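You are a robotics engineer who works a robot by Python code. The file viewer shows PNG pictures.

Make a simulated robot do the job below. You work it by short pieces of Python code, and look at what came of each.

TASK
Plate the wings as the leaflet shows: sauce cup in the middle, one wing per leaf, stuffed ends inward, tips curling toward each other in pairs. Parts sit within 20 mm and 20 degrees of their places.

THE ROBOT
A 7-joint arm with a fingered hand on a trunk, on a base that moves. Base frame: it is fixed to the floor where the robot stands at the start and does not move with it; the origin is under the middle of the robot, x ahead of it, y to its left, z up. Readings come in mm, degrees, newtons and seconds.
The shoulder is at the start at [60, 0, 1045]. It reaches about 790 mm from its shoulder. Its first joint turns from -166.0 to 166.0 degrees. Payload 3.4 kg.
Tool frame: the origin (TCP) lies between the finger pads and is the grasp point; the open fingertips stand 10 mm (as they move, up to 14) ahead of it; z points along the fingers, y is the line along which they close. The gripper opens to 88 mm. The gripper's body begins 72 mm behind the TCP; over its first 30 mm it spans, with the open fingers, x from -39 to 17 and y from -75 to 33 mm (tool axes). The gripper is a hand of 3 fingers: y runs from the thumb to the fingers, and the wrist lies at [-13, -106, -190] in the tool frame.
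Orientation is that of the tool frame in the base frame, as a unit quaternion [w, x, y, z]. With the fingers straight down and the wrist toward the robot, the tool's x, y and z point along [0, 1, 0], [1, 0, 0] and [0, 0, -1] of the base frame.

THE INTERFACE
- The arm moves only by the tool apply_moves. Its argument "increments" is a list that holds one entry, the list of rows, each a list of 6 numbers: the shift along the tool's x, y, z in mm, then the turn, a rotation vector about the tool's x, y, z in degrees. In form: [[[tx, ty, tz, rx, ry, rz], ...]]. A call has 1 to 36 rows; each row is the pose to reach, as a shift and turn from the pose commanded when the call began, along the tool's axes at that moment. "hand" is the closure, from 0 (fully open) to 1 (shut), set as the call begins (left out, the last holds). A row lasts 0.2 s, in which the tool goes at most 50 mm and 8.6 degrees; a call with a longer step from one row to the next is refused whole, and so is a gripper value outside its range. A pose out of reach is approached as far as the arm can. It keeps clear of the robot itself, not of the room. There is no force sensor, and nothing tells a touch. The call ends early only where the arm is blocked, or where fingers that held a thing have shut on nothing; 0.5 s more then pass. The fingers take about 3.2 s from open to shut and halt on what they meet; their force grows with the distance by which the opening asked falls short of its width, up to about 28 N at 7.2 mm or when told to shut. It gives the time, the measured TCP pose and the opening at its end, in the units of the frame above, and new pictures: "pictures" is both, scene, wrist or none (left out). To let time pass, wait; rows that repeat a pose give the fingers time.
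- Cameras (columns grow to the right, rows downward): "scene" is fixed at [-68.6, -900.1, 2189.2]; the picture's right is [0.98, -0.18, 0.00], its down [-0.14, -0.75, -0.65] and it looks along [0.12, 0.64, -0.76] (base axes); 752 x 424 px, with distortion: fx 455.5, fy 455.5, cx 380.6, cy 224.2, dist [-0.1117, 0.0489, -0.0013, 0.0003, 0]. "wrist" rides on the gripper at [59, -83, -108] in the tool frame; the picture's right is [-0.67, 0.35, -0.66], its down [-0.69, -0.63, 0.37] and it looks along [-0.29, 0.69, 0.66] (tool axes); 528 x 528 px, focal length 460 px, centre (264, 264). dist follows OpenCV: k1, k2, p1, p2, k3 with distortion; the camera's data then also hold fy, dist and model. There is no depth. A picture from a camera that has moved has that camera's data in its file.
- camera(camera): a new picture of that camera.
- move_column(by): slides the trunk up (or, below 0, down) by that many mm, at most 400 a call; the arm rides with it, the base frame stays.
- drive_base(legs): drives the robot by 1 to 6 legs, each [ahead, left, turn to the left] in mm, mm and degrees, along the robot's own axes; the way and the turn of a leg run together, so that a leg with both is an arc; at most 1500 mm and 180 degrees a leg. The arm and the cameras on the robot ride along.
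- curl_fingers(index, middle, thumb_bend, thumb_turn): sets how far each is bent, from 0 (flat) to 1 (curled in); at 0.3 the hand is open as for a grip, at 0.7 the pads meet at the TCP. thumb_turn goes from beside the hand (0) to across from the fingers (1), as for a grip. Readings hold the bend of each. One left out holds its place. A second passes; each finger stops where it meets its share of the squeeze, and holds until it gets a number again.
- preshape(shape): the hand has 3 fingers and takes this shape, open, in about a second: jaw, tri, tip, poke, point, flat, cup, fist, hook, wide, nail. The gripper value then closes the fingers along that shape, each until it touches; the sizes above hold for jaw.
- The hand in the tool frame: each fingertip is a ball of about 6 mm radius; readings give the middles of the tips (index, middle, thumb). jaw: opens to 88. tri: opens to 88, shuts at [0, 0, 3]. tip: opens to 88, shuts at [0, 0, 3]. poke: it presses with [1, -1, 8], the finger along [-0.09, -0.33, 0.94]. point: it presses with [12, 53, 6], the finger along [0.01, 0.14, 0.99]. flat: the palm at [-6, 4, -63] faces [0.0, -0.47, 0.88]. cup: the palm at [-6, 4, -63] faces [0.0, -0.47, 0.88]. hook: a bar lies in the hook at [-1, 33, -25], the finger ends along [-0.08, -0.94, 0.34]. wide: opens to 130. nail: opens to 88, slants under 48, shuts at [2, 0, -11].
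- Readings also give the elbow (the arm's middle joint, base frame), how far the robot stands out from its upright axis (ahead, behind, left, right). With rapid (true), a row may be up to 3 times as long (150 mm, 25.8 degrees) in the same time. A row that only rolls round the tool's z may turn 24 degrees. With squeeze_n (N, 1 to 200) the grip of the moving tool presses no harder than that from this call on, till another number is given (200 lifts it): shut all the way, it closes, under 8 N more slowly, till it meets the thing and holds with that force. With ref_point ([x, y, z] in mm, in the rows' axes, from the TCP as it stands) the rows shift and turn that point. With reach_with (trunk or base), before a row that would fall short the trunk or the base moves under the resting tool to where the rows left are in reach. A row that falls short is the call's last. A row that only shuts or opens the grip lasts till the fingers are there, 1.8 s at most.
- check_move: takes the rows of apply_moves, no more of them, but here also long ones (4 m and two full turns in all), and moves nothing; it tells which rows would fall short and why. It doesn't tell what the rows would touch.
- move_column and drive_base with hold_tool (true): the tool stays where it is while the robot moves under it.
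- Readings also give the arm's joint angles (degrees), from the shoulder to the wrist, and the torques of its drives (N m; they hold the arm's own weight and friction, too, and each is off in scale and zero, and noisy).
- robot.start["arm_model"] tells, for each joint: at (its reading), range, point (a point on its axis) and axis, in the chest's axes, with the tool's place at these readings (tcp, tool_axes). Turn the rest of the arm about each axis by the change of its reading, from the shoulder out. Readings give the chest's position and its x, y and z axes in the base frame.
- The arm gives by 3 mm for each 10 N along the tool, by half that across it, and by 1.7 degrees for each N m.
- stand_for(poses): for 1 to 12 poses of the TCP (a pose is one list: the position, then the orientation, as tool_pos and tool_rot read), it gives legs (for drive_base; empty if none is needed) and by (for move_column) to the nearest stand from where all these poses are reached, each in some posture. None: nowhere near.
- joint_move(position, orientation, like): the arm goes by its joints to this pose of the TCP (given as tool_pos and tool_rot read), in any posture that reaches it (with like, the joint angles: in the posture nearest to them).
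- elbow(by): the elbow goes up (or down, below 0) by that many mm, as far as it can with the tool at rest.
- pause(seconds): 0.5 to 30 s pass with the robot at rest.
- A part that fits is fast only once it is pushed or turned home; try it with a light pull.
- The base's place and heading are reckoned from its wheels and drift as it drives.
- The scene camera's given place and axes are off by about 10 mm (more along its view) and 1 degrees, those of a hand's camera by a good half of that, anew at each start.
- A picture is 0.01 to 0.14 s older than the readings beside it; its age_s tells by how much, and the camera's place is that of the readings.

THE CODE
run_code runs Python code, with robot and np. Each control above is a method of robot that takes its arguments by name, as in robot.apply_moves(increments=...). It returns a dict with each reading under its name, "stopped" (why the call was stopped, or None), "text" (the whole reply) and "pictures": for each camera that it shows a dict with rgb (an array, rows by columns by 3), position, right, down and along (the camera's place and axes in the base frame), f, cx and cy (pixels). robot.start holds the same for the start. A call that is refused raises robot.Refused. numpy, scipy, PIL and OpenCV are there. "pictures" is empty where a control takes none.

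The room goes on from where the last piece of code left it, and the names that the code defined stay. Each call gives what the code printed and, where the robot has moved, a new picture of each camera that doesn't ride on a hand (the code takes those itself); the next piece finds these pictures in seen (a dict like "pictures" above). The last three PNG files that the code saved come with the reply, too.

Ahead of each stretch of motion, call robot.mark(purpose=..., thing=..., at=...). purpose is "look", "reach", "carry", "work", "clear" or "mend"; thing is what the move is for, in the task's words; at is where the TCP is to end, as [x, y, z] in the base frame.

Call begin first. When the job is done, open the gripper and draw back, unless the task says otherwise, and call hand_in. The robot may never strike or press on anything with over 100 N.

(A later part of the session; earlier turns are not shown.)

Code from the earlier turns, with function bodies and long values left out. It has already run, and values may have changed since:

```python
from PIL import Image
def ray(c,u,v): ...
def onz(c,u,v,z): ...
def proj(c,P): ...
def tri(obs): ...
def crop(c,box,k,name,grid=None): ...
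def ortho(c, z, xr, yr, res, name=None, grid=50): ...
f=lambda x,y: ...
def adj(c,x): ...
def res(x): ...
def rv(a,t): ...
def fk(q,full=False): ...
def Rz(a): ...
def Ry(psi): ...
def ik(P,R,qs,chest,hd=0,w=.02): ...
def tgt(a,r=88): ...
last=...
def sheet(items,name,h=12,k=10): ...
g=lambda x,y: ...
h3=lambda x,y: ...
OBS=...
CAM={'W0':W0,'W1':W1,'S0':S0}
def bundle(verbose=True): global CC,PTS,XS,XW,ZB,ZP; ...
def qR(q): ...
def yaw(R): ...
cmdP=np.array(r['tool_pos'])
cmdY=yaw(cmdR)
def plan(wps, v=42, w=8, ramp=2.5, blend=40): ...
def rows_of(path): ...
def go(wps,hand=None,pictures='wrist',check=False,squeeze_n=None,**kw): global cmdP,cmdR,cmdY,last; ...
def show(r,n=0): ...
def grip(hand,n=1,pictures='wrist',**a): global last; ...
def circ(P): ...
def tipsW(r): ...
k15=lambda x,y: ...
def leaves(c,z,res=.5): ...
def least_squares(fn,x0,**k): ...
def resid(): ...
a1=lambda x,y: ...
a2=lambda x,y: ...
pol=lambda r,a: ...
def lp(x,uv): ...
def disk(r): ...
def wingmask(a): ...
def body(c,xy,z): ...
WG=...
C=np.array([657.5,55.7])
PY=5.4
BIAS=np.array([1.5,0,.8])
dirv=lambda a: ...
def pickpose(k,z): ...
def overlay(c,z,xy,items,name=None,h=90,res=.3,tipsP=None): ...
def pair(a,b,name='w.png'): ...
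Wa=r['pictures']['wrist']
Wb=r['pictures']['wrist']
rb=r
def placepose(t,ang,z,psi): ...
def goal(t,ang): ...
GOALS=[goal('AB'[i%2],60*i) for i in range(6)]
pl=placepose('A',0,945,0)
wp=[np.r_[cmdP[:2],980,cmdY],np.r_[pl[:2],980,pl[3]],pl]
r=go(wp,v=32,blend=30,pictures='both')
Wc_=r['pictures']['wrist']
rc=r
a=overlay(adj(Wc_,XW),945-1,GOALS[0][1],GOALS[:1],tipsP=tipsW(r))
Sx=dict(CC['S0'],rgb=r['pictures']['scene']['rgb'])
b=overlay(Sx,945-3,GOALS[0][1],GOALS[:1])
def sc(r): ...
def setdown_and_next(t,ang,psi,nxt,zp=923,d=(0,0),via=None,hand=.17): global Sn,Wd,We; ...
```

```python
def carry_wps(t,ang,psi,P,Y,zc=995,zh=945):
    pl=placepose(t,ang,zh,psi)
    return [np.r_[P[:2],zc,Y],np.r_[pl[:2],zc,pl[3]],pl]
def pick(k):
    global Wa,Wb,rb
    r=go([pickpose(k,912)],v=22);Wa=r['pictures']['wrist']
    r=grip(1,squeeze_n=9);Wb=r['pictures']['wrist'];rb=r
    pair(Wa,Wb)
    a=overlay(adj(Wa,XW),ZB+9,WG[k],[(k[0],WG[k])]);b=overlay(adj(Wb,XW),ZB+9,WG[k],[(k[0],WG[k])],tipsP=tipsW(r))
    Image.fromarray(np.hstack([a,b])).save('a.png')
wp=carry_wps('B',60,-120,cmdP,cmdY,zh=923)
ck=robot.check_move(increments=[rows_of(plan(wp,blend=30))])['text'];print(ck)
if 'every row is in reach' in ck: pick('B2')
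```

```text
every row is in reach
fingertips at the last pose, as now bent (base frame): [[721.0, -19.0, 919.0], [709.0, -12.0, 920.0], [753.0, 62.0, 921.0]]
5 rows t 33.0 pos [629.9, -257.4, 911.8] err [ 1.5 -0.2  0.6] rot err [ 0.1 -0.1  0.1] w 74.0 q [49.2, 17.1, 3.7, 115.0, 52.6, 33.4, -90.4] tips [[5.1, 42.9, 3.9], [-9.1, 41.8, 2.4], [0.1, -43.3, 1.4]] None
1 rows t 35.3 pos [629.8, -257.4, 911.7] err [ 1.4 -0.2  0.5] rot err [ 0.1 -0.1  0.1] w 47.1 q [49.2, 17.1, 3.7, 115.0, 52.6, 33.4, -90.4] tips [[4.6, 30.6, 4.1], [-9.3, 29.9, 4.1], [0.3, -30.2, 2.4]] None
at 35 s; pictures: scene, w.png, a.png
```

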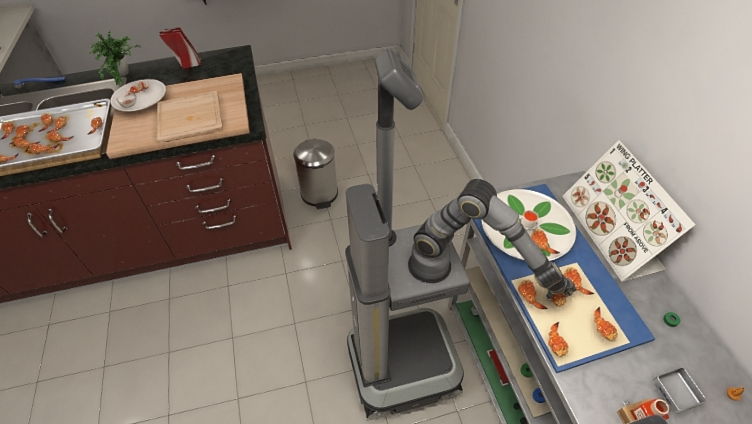

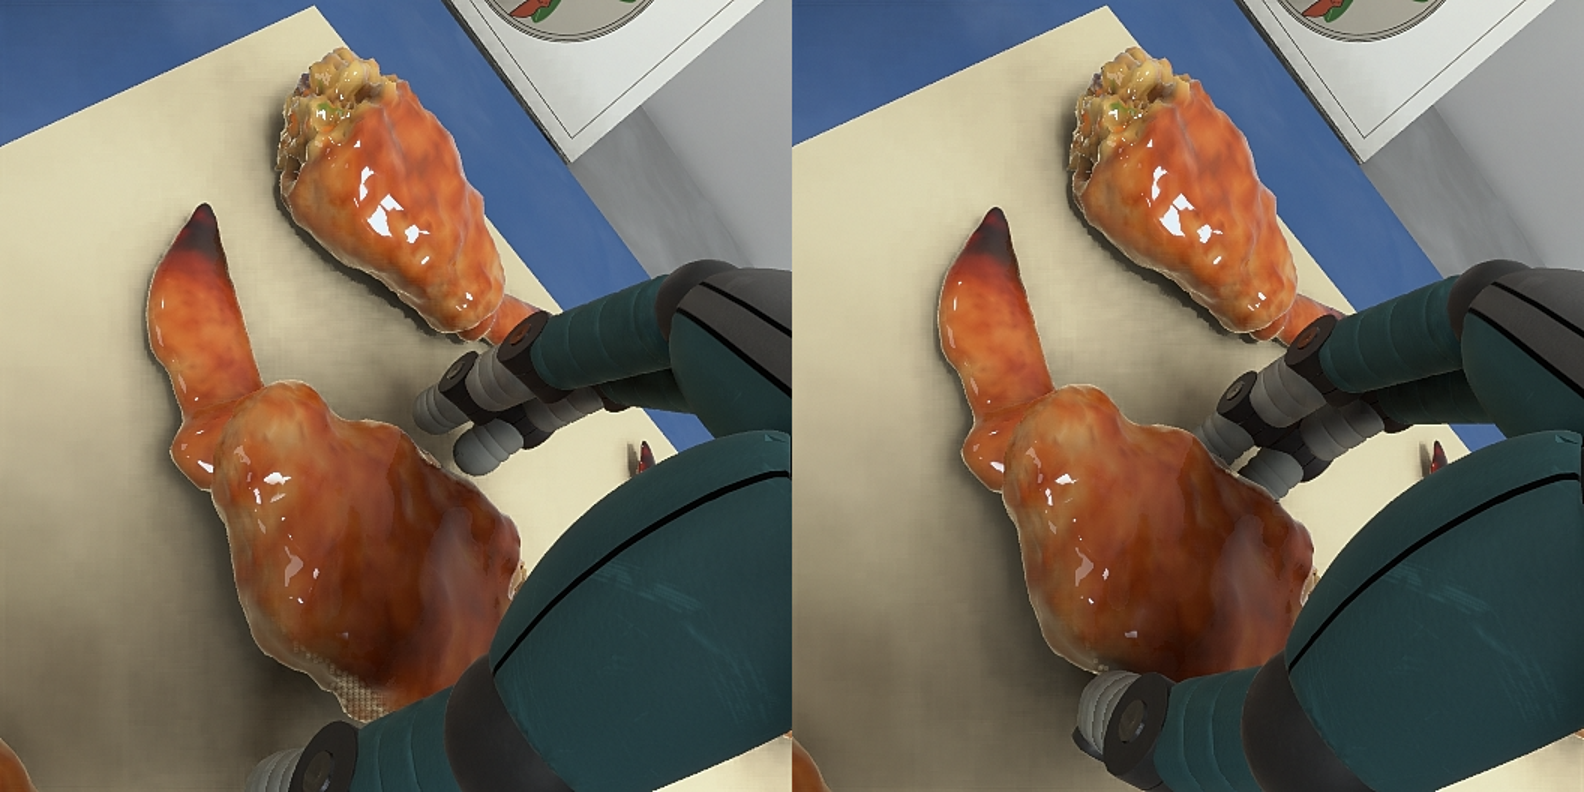

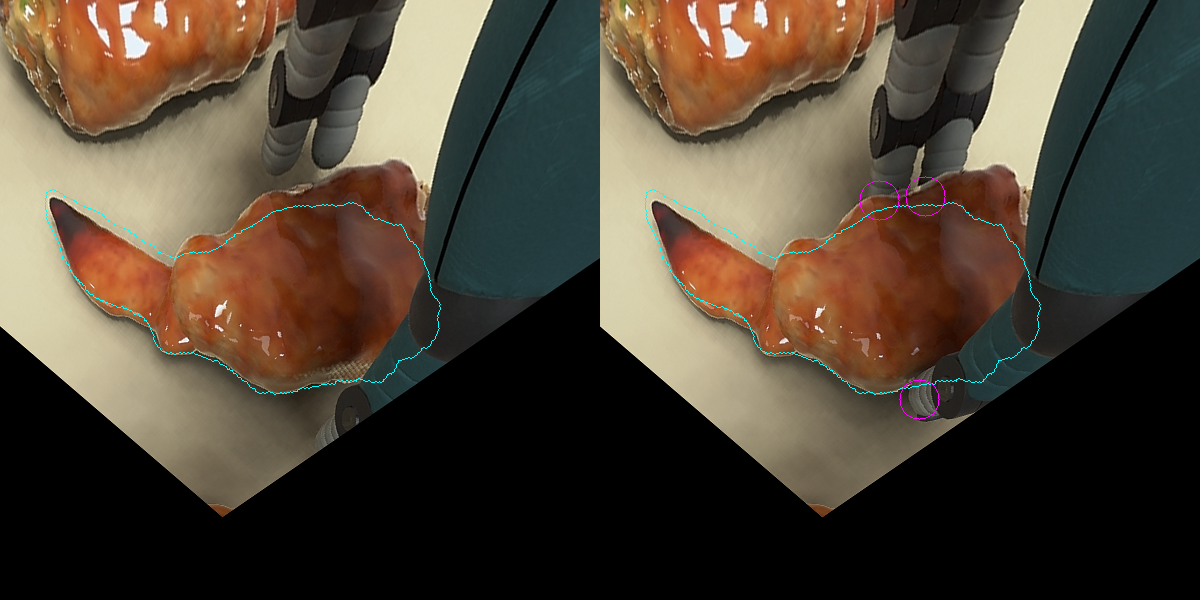

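```python
def carry(t,ang,psi,zc=995):
    global Wc_,rc
    robot.mark(purpose="carry",thing="wing",at=placepose(t,ang,923,psi)[:3].round().tolist())
    wp=carry_wps(t,ang,psi,cmdP,cmdY,zc)
    ck=robot.check_move(increments=[rows_of(plan(wp,v=34,blend=30))])['text']
    if 'every row is in reach' not in ck: print(ck);return
    r=go(wp,v=34,blend=30,pictures='both');Wc_=r['pictures']['wrist'];rc=r
    pair(Wb,Wc_);gl=GOALS[ang//60]
    a=overlay(adj(Wc_,XW),945-7,gl[1],[gl],tipsP=tipsW(r))
    b=overlay(adj(Wc_,XW),ZP,gl[1],GOALS)
    c=overlay(sc(r),945-6,gl[1],[gl]);Image.fromarray(np.hstack([a[:600,:600],b[:600,:600],c[:600,:600]])).save('a.png')
carry('B',60,-122)
```

```text
21 rows t 40.0 pos [735.6, 22.8, 944.8] err [2.5 1.2 0.6] rot err [-0.1  0.2 -0.1] w 46.0 q [-6.7, 55.3, 15.3, 47.9, -36.9, 106.4, 138.2] tips [[5.0, 30.2, 3.3], [-9.5, 30.1, 2.6], [0.3, -29.1, 1.6]] None
at 40 s; pictures: scene, w.png, a.png
```

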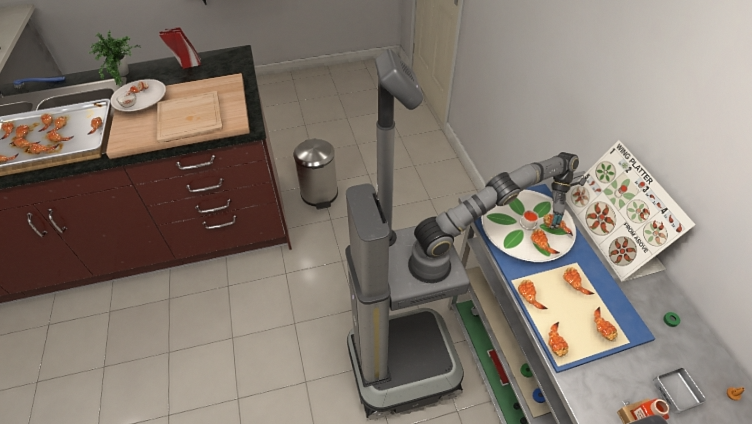

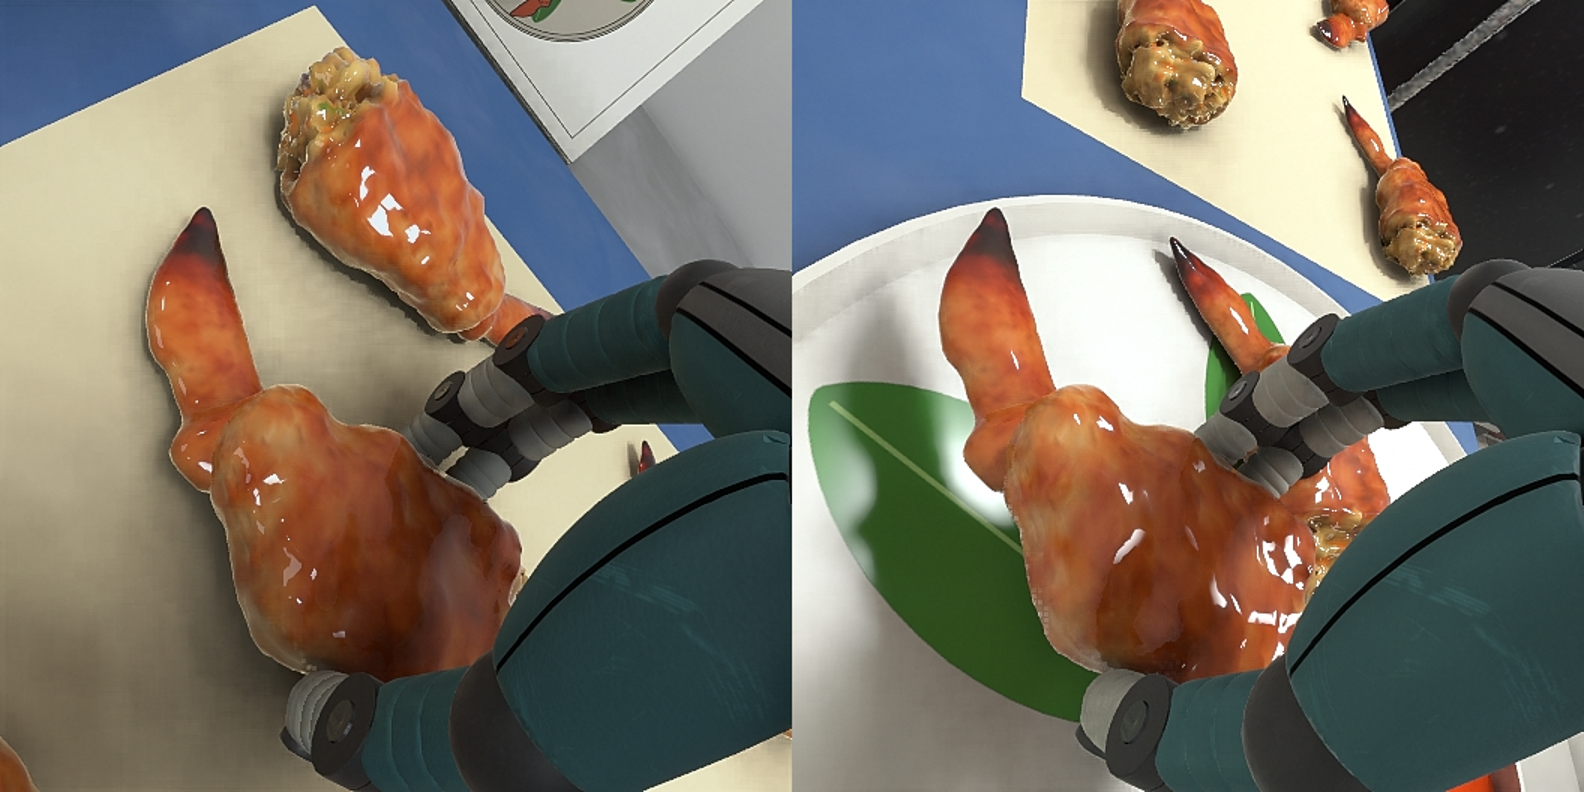

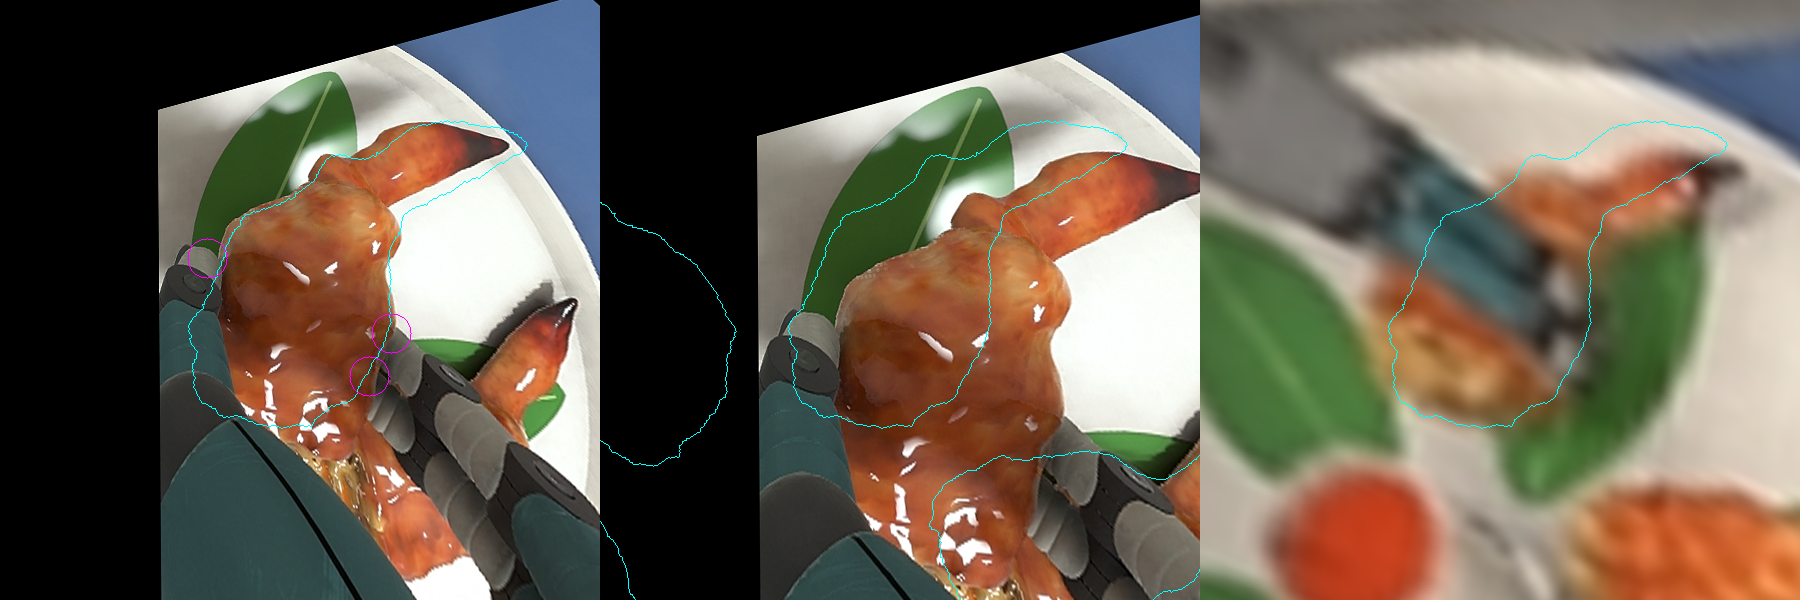

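```python
kR=lambda x,y:((x-792)/1.5-.5,y/1.5-.5)
CAM['W10']=Wc_;OBS['W10']={'pfl':kR(1021,96),'tA1':kR(1345,96),'Lo60':kR(813,389),'Lv60o':kR(831,403)}
CAM['W11']=Wa;OBS['W11']={'pfl':k15(315,5),'lfi':k15(572,138),'lf':k15(571,162),'tB2':k15(206,204),'tB3':k15(645,441)}
sheet([(CAM[c],uv,c+k) for c in ('W10','W11') for k,uv in OBS[c].items()],'b.png')
bundle();resid()
```

```text
XS [-12.29, 3.75, -0.26, -0.61, 0.1, 0.08] XW [-0.42, -3.55, 11.23, 0.23, -0.3, 0.1] ZB 894.8723602006178 1.1253627662589165 ZP 906.7096680829856 1.3421270214622363 rms 0.4391660046254867 max 2.2466008715316264
  Lc120 [738.4 113.5 906.7] [1.3 0.8 1.4]
  Li120 [691.9  80.1 906.8] [1.  0.7 1.4]
  Li180 [654.2  97.5 906.7] [0.9 0.7 1.4]
  Li240 [619.9  73.5 906.8] [0.8 0.8 1.4]
  Li300 [624.   32.3 906.7] [0.8 0.8 1.4]
  Li60 [695.8  38.3 906.8] [1.  0.8 1.4]
  Lo120 [785.5 146.5 906.6] [1.6 0.9 1.4]
  Lo60 [801.2  -6.  906.6] [0.7 1.  1.4]
  Lv120i [695.   82.3 906.7] [1.  0.7 1.4]
  Lv120o [782.1 144.4 906.8] [1.6 0.9 1.4]
  Lv180i [653.8 101.2 906.7] [0.9 0.7 1.4]
  Lv240i [616.6  75.1 906.7] [0.8 0.7 1.4]
  cup [ 827.1 -297.   940.3] [1.1 0.7 1.4]
  lf [ 895.1 -237.   886.5] [1.4 0.7 1.6]
  lfi [ 897.6 -227.9  892.8] [1.5 0.7 1.6]
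  lfl [863.5 180.3 888.3] [3.5 1.7 2.9]
  lfli [869.7 172.5 892.9] [4.3 1.4 2.7]
  lfm [875.8  72.3 894.2] [4.  1.  2.5]
  mfr [ 884.7 -461.9  894.9] [1.9 1.2 1.2]
  pfl [ 768.  -136.8  894.8] [0.7 0.7 1.1]
  pfr [ 799.  -456.   894.9] [1.5 1.1 1.2]
  pnl [ 508.9 -161.9  894.9] [1.1 1.1 1.2]
  pnr [ 540.6 -481.3  894.8] [1.4 1.3 1.2]
  tA1 [ 583.7 -292.   903. ] [0.9 0.8 1.4]
  tA2 [ 764.7 -270.7  902.4] [2.  0.7 2. ]
  tA3 [ 861.4 -237.9  901.9] [1.5 0.7 1.8]
  tB1 [ 599.8 -342.7  902.8] [1.2 0.8 1.8]
  tB2 [ 662.3 -178.4  903. ] [1.5 0.8 1.8]
  tB3 [ 756.7 -320.   902.8] [1.3 0.8 1.3]
  W0 [1.14, -0.03, 1.64, -0.21, -0.01, -0.05]
  W1 [0.34, 0.31, 0.16, -0.01, 0.03, -0.03]
  W2 [-1.19, -0.36, 0.05, 0.04, -0.08, 0.03]
  W3 [0.84, 0.64, 0.31, -0.06, 0.07, 0.01]
  W5 [-0.53, -0.07, -0.33, 0.03, -0.04, 0.05]
  W6 [0.17, -0.1, 0.2, 0.02, -0.02, -0.03]
  W7 [-0.07, 0.07, -0.07, -0.03, 0.02, 0.01]
  W10 [0.21, -0.55, -0.14, 0.09, 0.01, -0.01]
  W11 [-0.14, -0.64, -0.22, 0.01, -0.01, 0.02]
W0 {'pfl': [-0.1, 0.1], 'pnl': [0.0, -0.2], 'pnr': [0.3, -0.3], 'lf': [0.2, -0.1], 'tA1': [-0.1, -0.0], 'tA2': [-0.1, -0.1], 'tA3': [-0.1, -0.3], 'tB2': [0.1, 0.1], 'tB3': [-0.0, 0.2], 'tB1': [-0.1, 0.2], 'mfr': [-0.0, 0.1], 'cup': [0.3, 0.4], 'lfi': [-0.3, 0.1]}
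W1 {'pfl': [0.1, -0.1], 'pfr': [-0.3, 0.1], 'lf': [-0.0, 0.0], 'tA1': [-0.0, 0.0], 'tA2': [0.1, 0.1], 'tA3': [-0.4, -0.1], 'tB2': [-0.0, 0.3], 'tB3': [-0.1, -0.1], 'tB1': [0.1, -0.1], 'cup': [0.7, 0.0], 'lfi': [-0.2, -0.2]}
S0 {'pnl': [-0.1, 0.3], 'pfl': [-0.4, -0.2], 'pnr': [-0.4, 0.2], 'pfr': [0.2, 0.1], 'lf': [-0.2, -0.1], 'mfr': [0.0, -0.0], 'tA1': [-0.1, 0.0], 'tA2': [0.0, -0.1], 'tB2': [0.2, 0.1], 'tB3': [0.0, -0.1], 'tB1': [-0.1, -0.2], 'cup': [0.1, -0.2], 'lfl': [-0.1, 0.3], 'Lc120': [0.2, -0.2], 'Lo60': [0.3, -0.2], 'Li60': [0.2, 0.1], 'Lo120': [-0.5, -0.4], 'Li120': [0.8, 0.4], 'Li180': [-0.5, 0.1], 'Li240': [0.5, 0.2], 'Li300': [-0.4, -0.1]}
W2 {'cup': [-0.4, -0.1], 'lf': [-0.1, -0.3], 'tA3': [0.3, 0.2], 'lfi': [-0.0, 0.1]}
W3 {'lf': [0.1, 0.1], 'lfi': [0.2, 0.1], 'tA3': [-0.0, -0.1]}
W5 {'Lo120': [0.2, 0.0], 'Li120': [-0.3, 0.0], 'Li60': [-0.1, 0.0], 'Li300': [0.1, -0.0], 'lfl': [0.0, -0.1], 'Lc120': [-0.1, 0.1], 'Lv120i': [-0.1, -0.0], 'Lv120o': [0.2, 0.1], 'lfli': [0.0, -0.3], 'lfm': [0.0, 0.1]}
W6 {'Lv120i': [-0.0, 0.0], 'Lv120o': [0.1, 0.1], 'lfli': [-0.0, 0.1], 'lfm': [-0.3, -0.3], 'Lv180i': [0.1, -0.1], 'Lv240i': [0.0, 0.1], 'Li180': [0.1, -0.1], 'Li240': [-0.1, 0.0], 'Li120': [0.1, 0.0]}
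W7 {'Lv120i': [0.2, -0.0], 'Lv120o': [-0.3, -0.2], 'lfli': [0.0, 0.1], 'lfm': [0.3, 0.2], 'Lv180i': [-0.1, 0.1], 'Lv240i': [-0.0, -0.1]}
W10 {'pfl': [-0.0, -0.1], 'tA1': [-0.0, -0.2], 'Lo60': [0.0, 0.0]}
W11 {'pfl': [0.0, 0.1], 'lfi': [-0.0, -0.2], 'lf': [0.0, 0.3], 'tB2': [-0.1, -0.2], 'tB3': [0.0, -0.0]}
at 40 s; pictures: b.png
```

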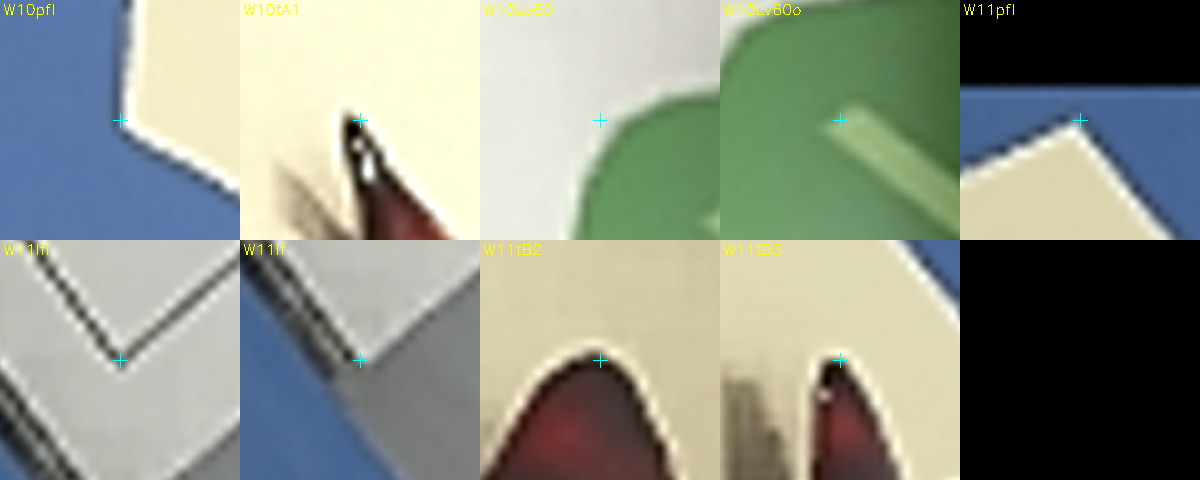

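```python
C=np.array([657.8,56.2]);PY=5.6
setdown_and_next('B',60,-121,'A2')
```

```text
3 rows t 41.1 pos [735.2, 22.3, 923.3] err [ 1.7 -0.1  1.1] rot err [-0.2  0.2 -0.1] w 46.3 q [-6.7, 55.8, 15.0, 50.8, -36.9, 102.9, 139.1] tips [[5.0, 30.2, 3.3], [-9.5, 30.1, 2.6], [0.3, -29.1, 1.6]] None
1 rows t 42.3 pos [735.1, 22.2, 923.7] err [ 1.6 -0.2  1.5] rot err [-0.1  0.  -0.1] w 73.1 q [-6.6, 55.8, 15.0, 50.9, -36.9, 102.9, 139.0] tips [[4.8, 42.9, 4.6], [-9.1, 41.9, 3.5], [-1.0, -42.4, 1.6]] None
20 rows t 46.7 pos [714.1, -200.9, 956.1] err [ 1.6 -0.4  1.9] rot err [-0.1  0.1 -0.1] w 73.5 q [67.8, 24.5, 43.5, 102.9, 5.7, 27.1, -37.6] tips [[4.9, 42.2, 3.3], [-9.1, 41.9, 3.5], [-0.4, -44.6, 2.2]] None
at 47 s; pictures: scene, w.png, a.png
```

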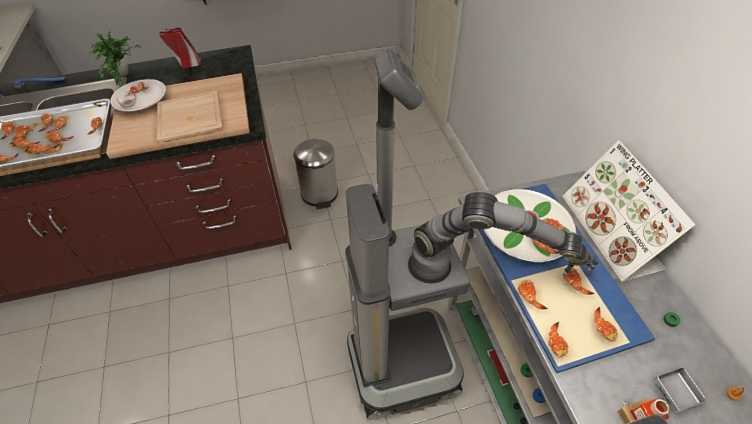

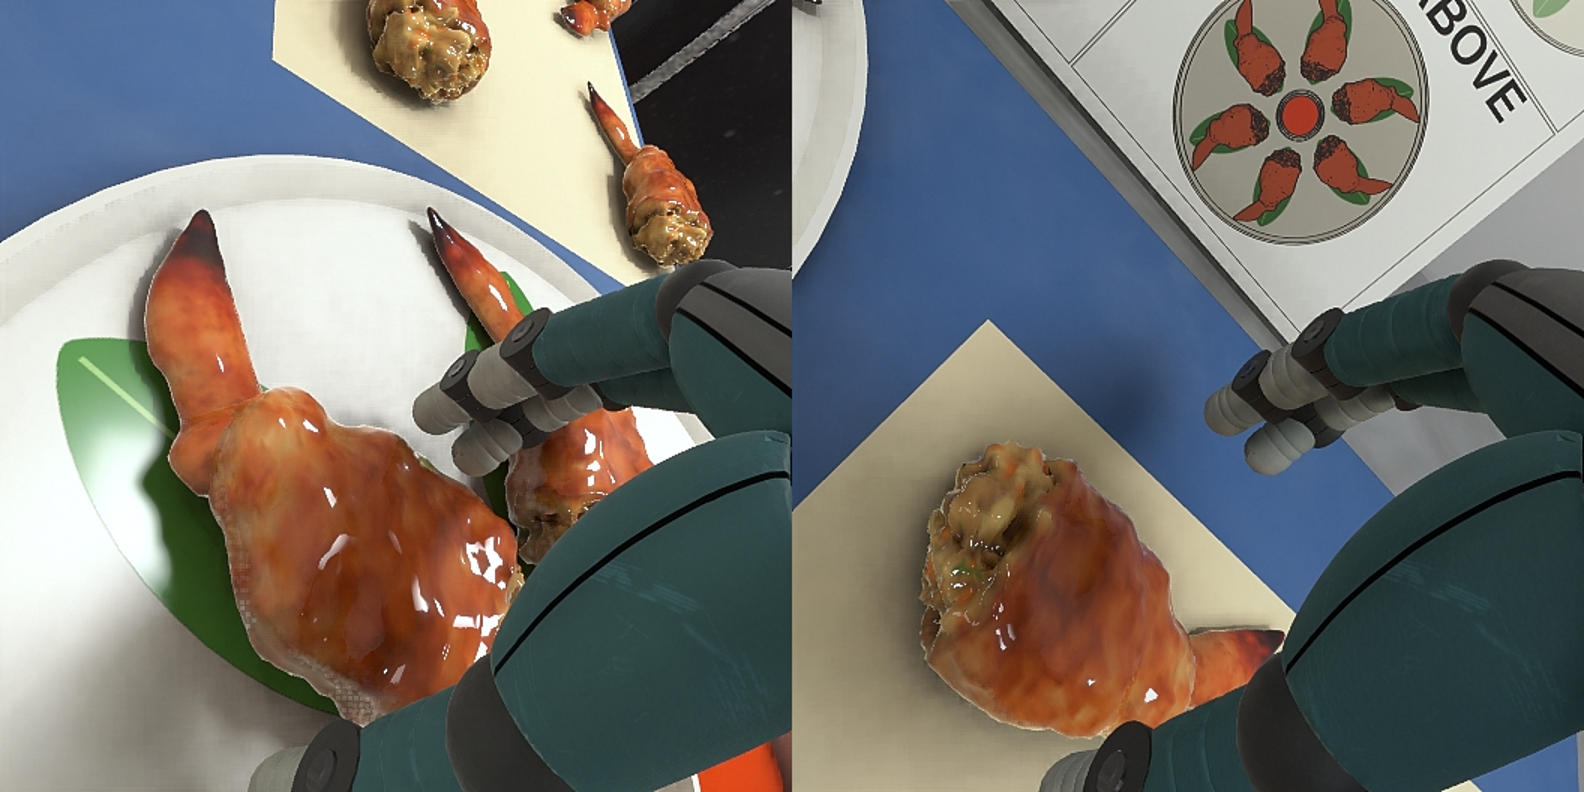

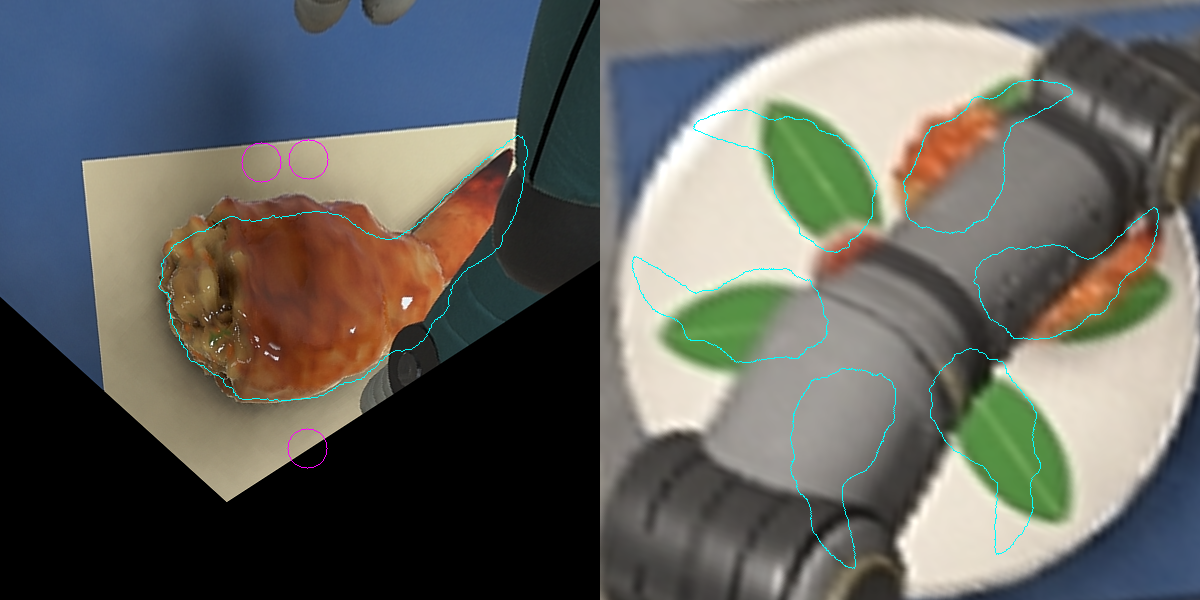

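```python
GOALS=[goal('AB'[i%2],60*i) for i in range(6)]
wp=carry_wps('A',120,121,cmdP,cmdY,zh=923)
ck=robot.check_move(increments=[rows_of(plan(wp,blend=30))])['text'];print(ck)
if 'every row is in reach' in ck:
    pick('A2')
    if 43<rb['width']<54: carry('A',120,121)
```

```text
every row is in reach
fingertips at the last pose, as now bent (base frame): [[697.0, 135.0, 920.0], [708.0, 143.0, 921.0], [752.0, 69.0, 921.0]]
5 rows t 48.2 pos [714.4, -200.8, 911.8] err [ 1.9 -0.3  0.6] rot err [-0.   0.2 -0.1] w 73.5 q [65.6, 29.5, 41.1, 105.2, 3.8, 20.5, -38.5] tips [[4.9, 42.2, 3.3], [-9.1, 41.9, 3.5], [-0.4, -44.6, 2.2]] None
1 rows t 49.8 pos [714.4, -201.0, 911.9] err [ 1.9 -0.5  0.7] rot err [-0.   0.2 -0.1] w 48.7 q [65.6, 29.5, 41.1, 105.1, 3.8, 20.5, -38.4] tips [[4.3, 30.9, 2.8], [-9.1, 30.1, 3.4], [0.4, -31.3, 3.4]] None
21 rows t 55.0 pos [726.2, 104.3, 946.1] err [1.5 0.5 1.9] rot err [ 0.  -0.1 -0.1] w 46.8 q [17.0, 66.5, 56.6, 43.5, -14.1, 95.6, -103.2] tips [[4.9, 29.9, 2.6], [-9.1, 30.1, 3.4], [-0.4, -31.0, 1.5]] None
at 55 s; pictures: scene, w.png, a.png
```

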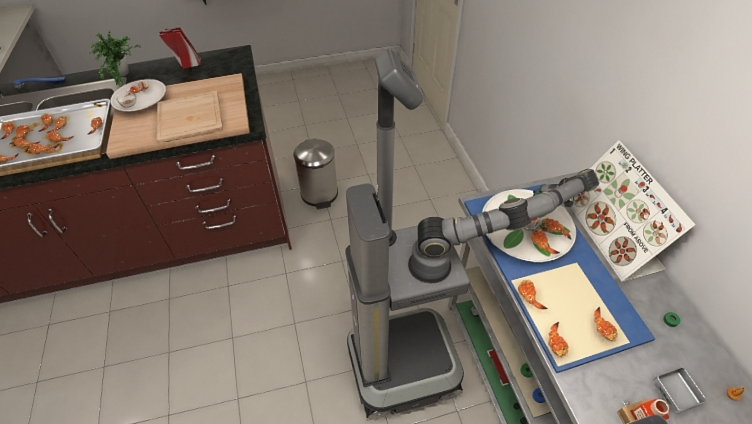

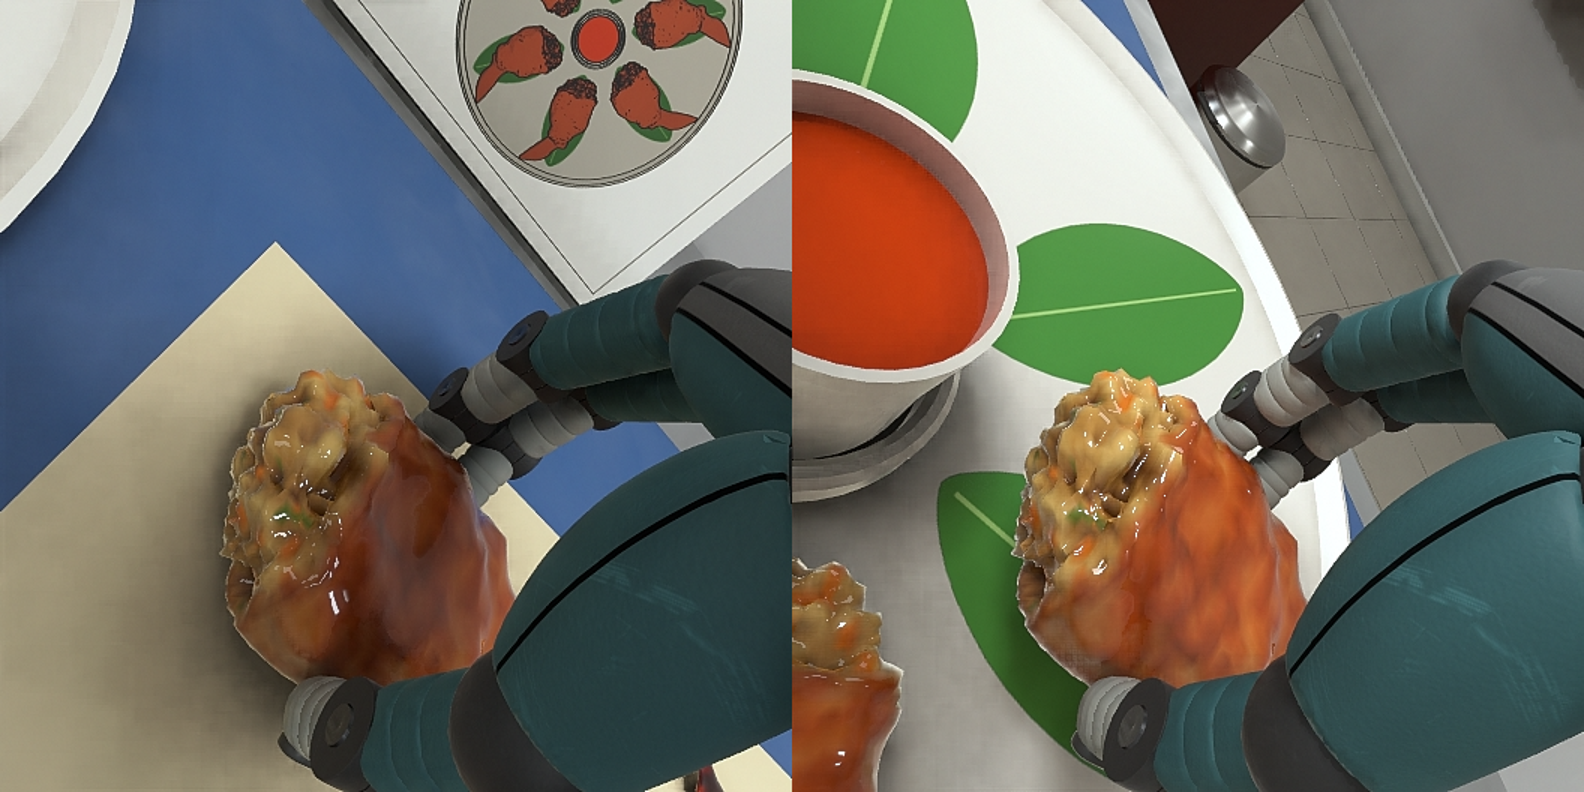

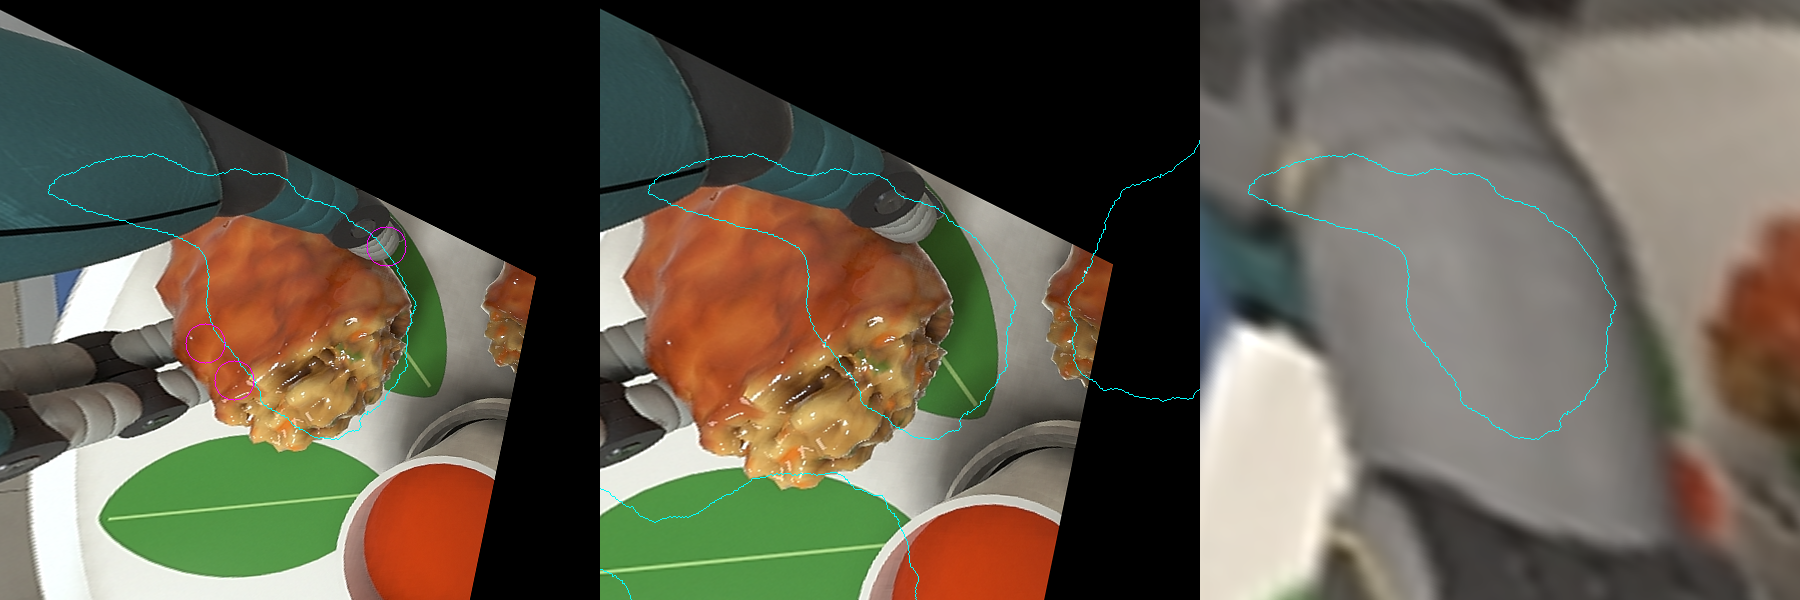

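```python
setdown_and_next('A',120,121,'B3',zp=922.3)
print(last['elbow'])
```

```text
3 rows t 56.1 pos [725.9, 104.9, 923.5] err [1.2 1.1 2. ] rot err [ 0.   0.  -0.1] w 46.8 q [17.8, 67.7, 55.9, 46.2, -14.5, 92.6, -104.2] tips [[4.9, 29.9, 2.6], [-9.1, 30.1, 3.4], [-0.4, -31.0, 1.5]] None
1 rows t 57.5 pos [725.8, 104.4, 923.0] err [1.1 0.6 1.5] rot err [ 0.  -0.1 -0.1] w 73.3 q [17.9, 67.7, 55.9, 46.4, -14.5, 92.4, -104.3] tips [[5.3, 41.7, 2.4], [-8.2, 41.7, 2.3], [0.2, -43.7, 1.2]] None
19 rows t 62.5 pos [734.0, -402.5, 955.1] err [0.9 0.6 0.9] rot err [ 0.3 -0.2 -0.1] w 73.3 q [64.1, 62.2, 38.1, 39.5, -1.1, 64.2, -60.7] tips [[5.3, 41.7, 2.4], [-8.2, 41.7, 2.3], [0.2, -43.7, 1.2]] None
[396.2, -242.8, 1143.3]
at 63 s; pictures: scene, w.png, a.png
```

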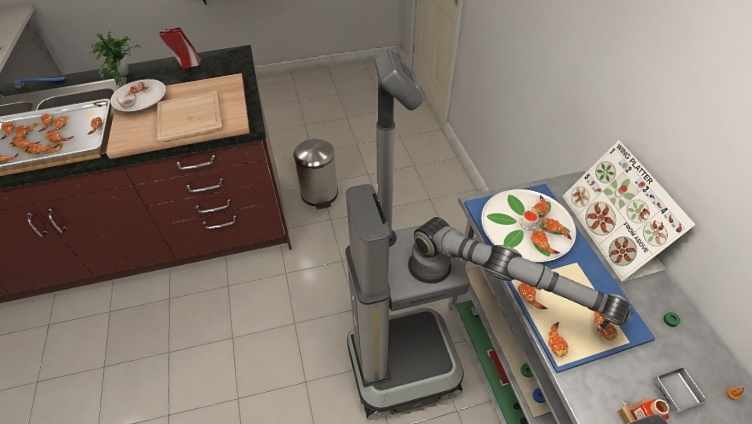

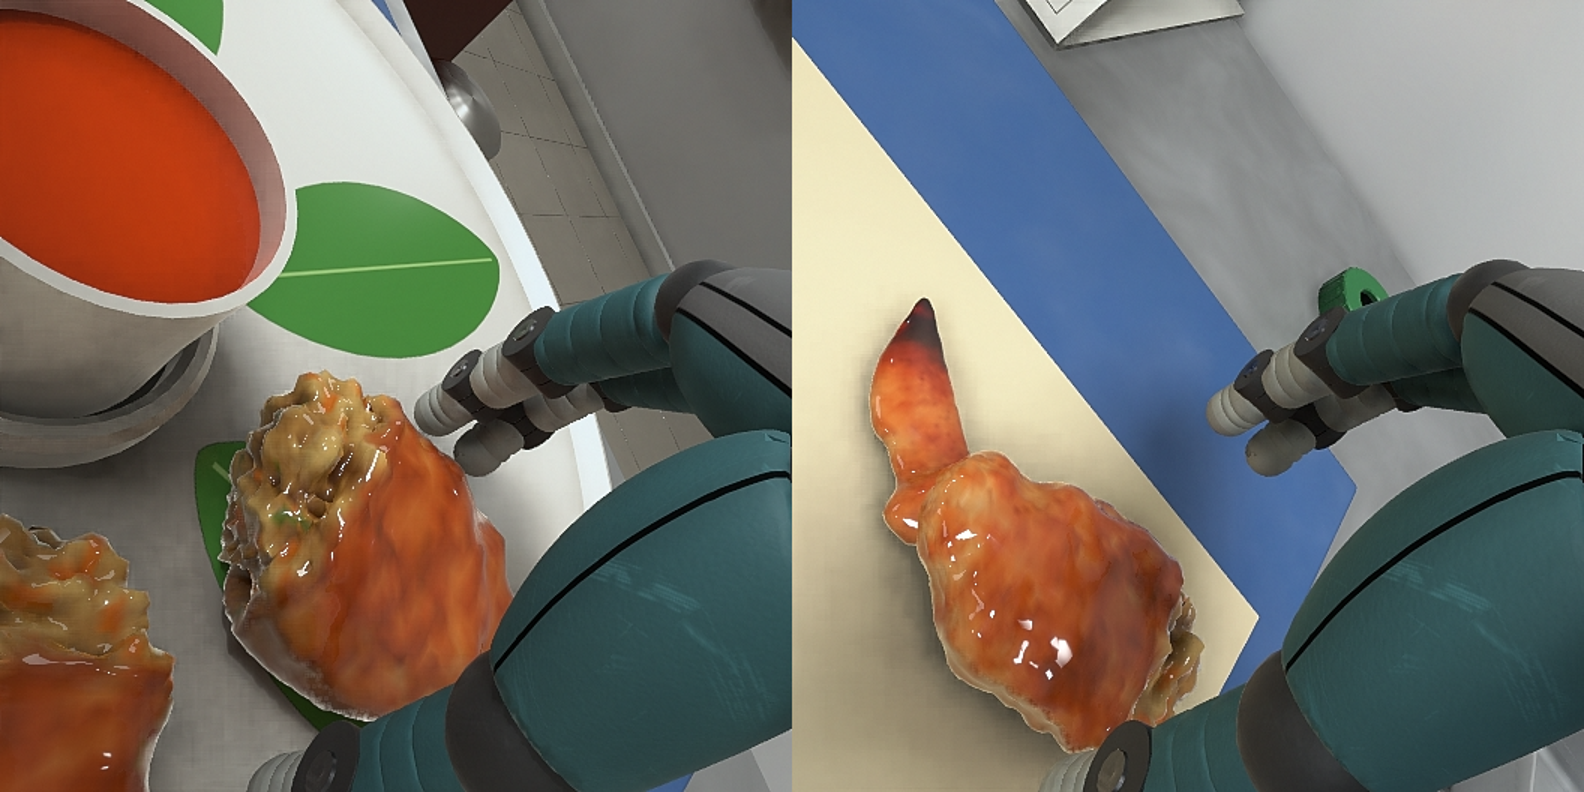

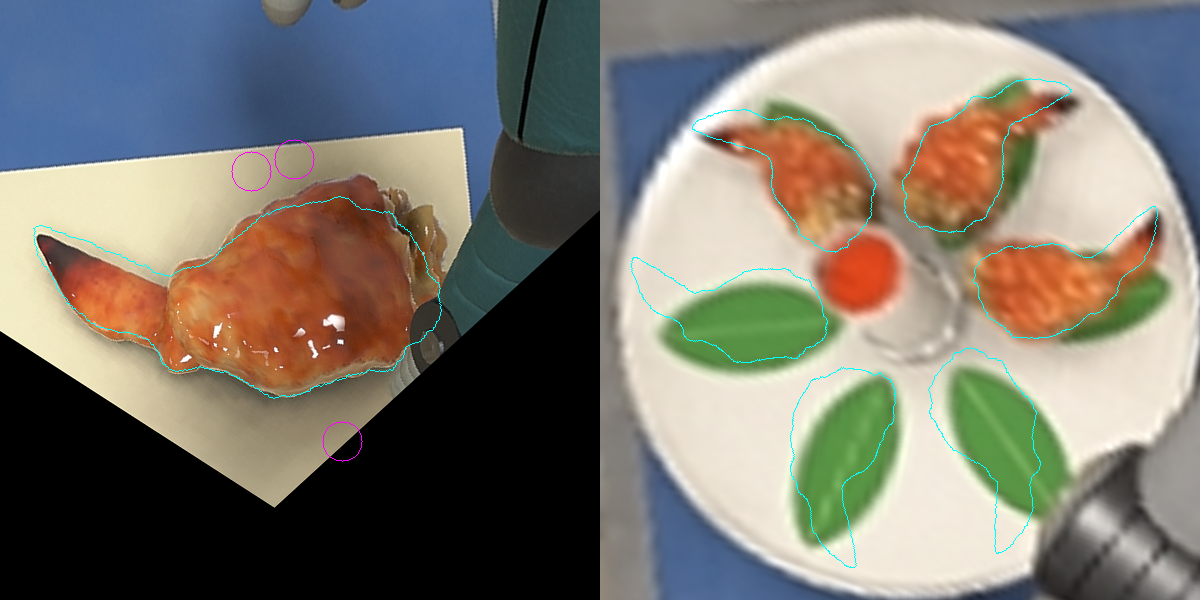

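```python
pick('B3')
if 43<rb['width']<54: carry('B',180,-1,zc=1000)
print(last['elbow'])
```

```text
5 rows t 63.9 pos [734.5, -401.6, 912.2] err [1.4 1.5 1. ] rot err [ 0.3 -0.2 -0.1] w 73.3 q [66.4, 65.1, 40.8, 44.4, -4.1, 58.3, -62.1] tips [[5.3, 41.7, 2.4], [-8.2, 41.7, 2.3], [0.2, -43.7, 1.2]] None
1 rows t 65.9 pos [734.5, -401.8, 911.9] err [1.4 1.3 0.7] rot err [ 0.3 -0.2 -0.1] w 46.5 q [66.4, 65.2, 40.8, 44.4, -4.1, 58.3, -62.1] tips [[5.3, 28.1, 3.5], [-8.7, 28.7, 3.6], [0.3, -30.7, 2.7]] None
22 rows t 70.8 pos [648.3, 142.2, 946.2] err [1.3 2.2 2. ] rot err [-0.1 -0.1 -0.1] w 46.3 q [84.8, -25.0, 101.5, 121.1, 28.4, 20.2, 1.4] tips [[5.3, 28.1, 3.5], [-8.7, 28.7, 3.6], [0.3, -30.7, 2.7]] None
[268.3, 76.0, 1277.8]
at 71 s; pictures: scene, w.png, a.png
```

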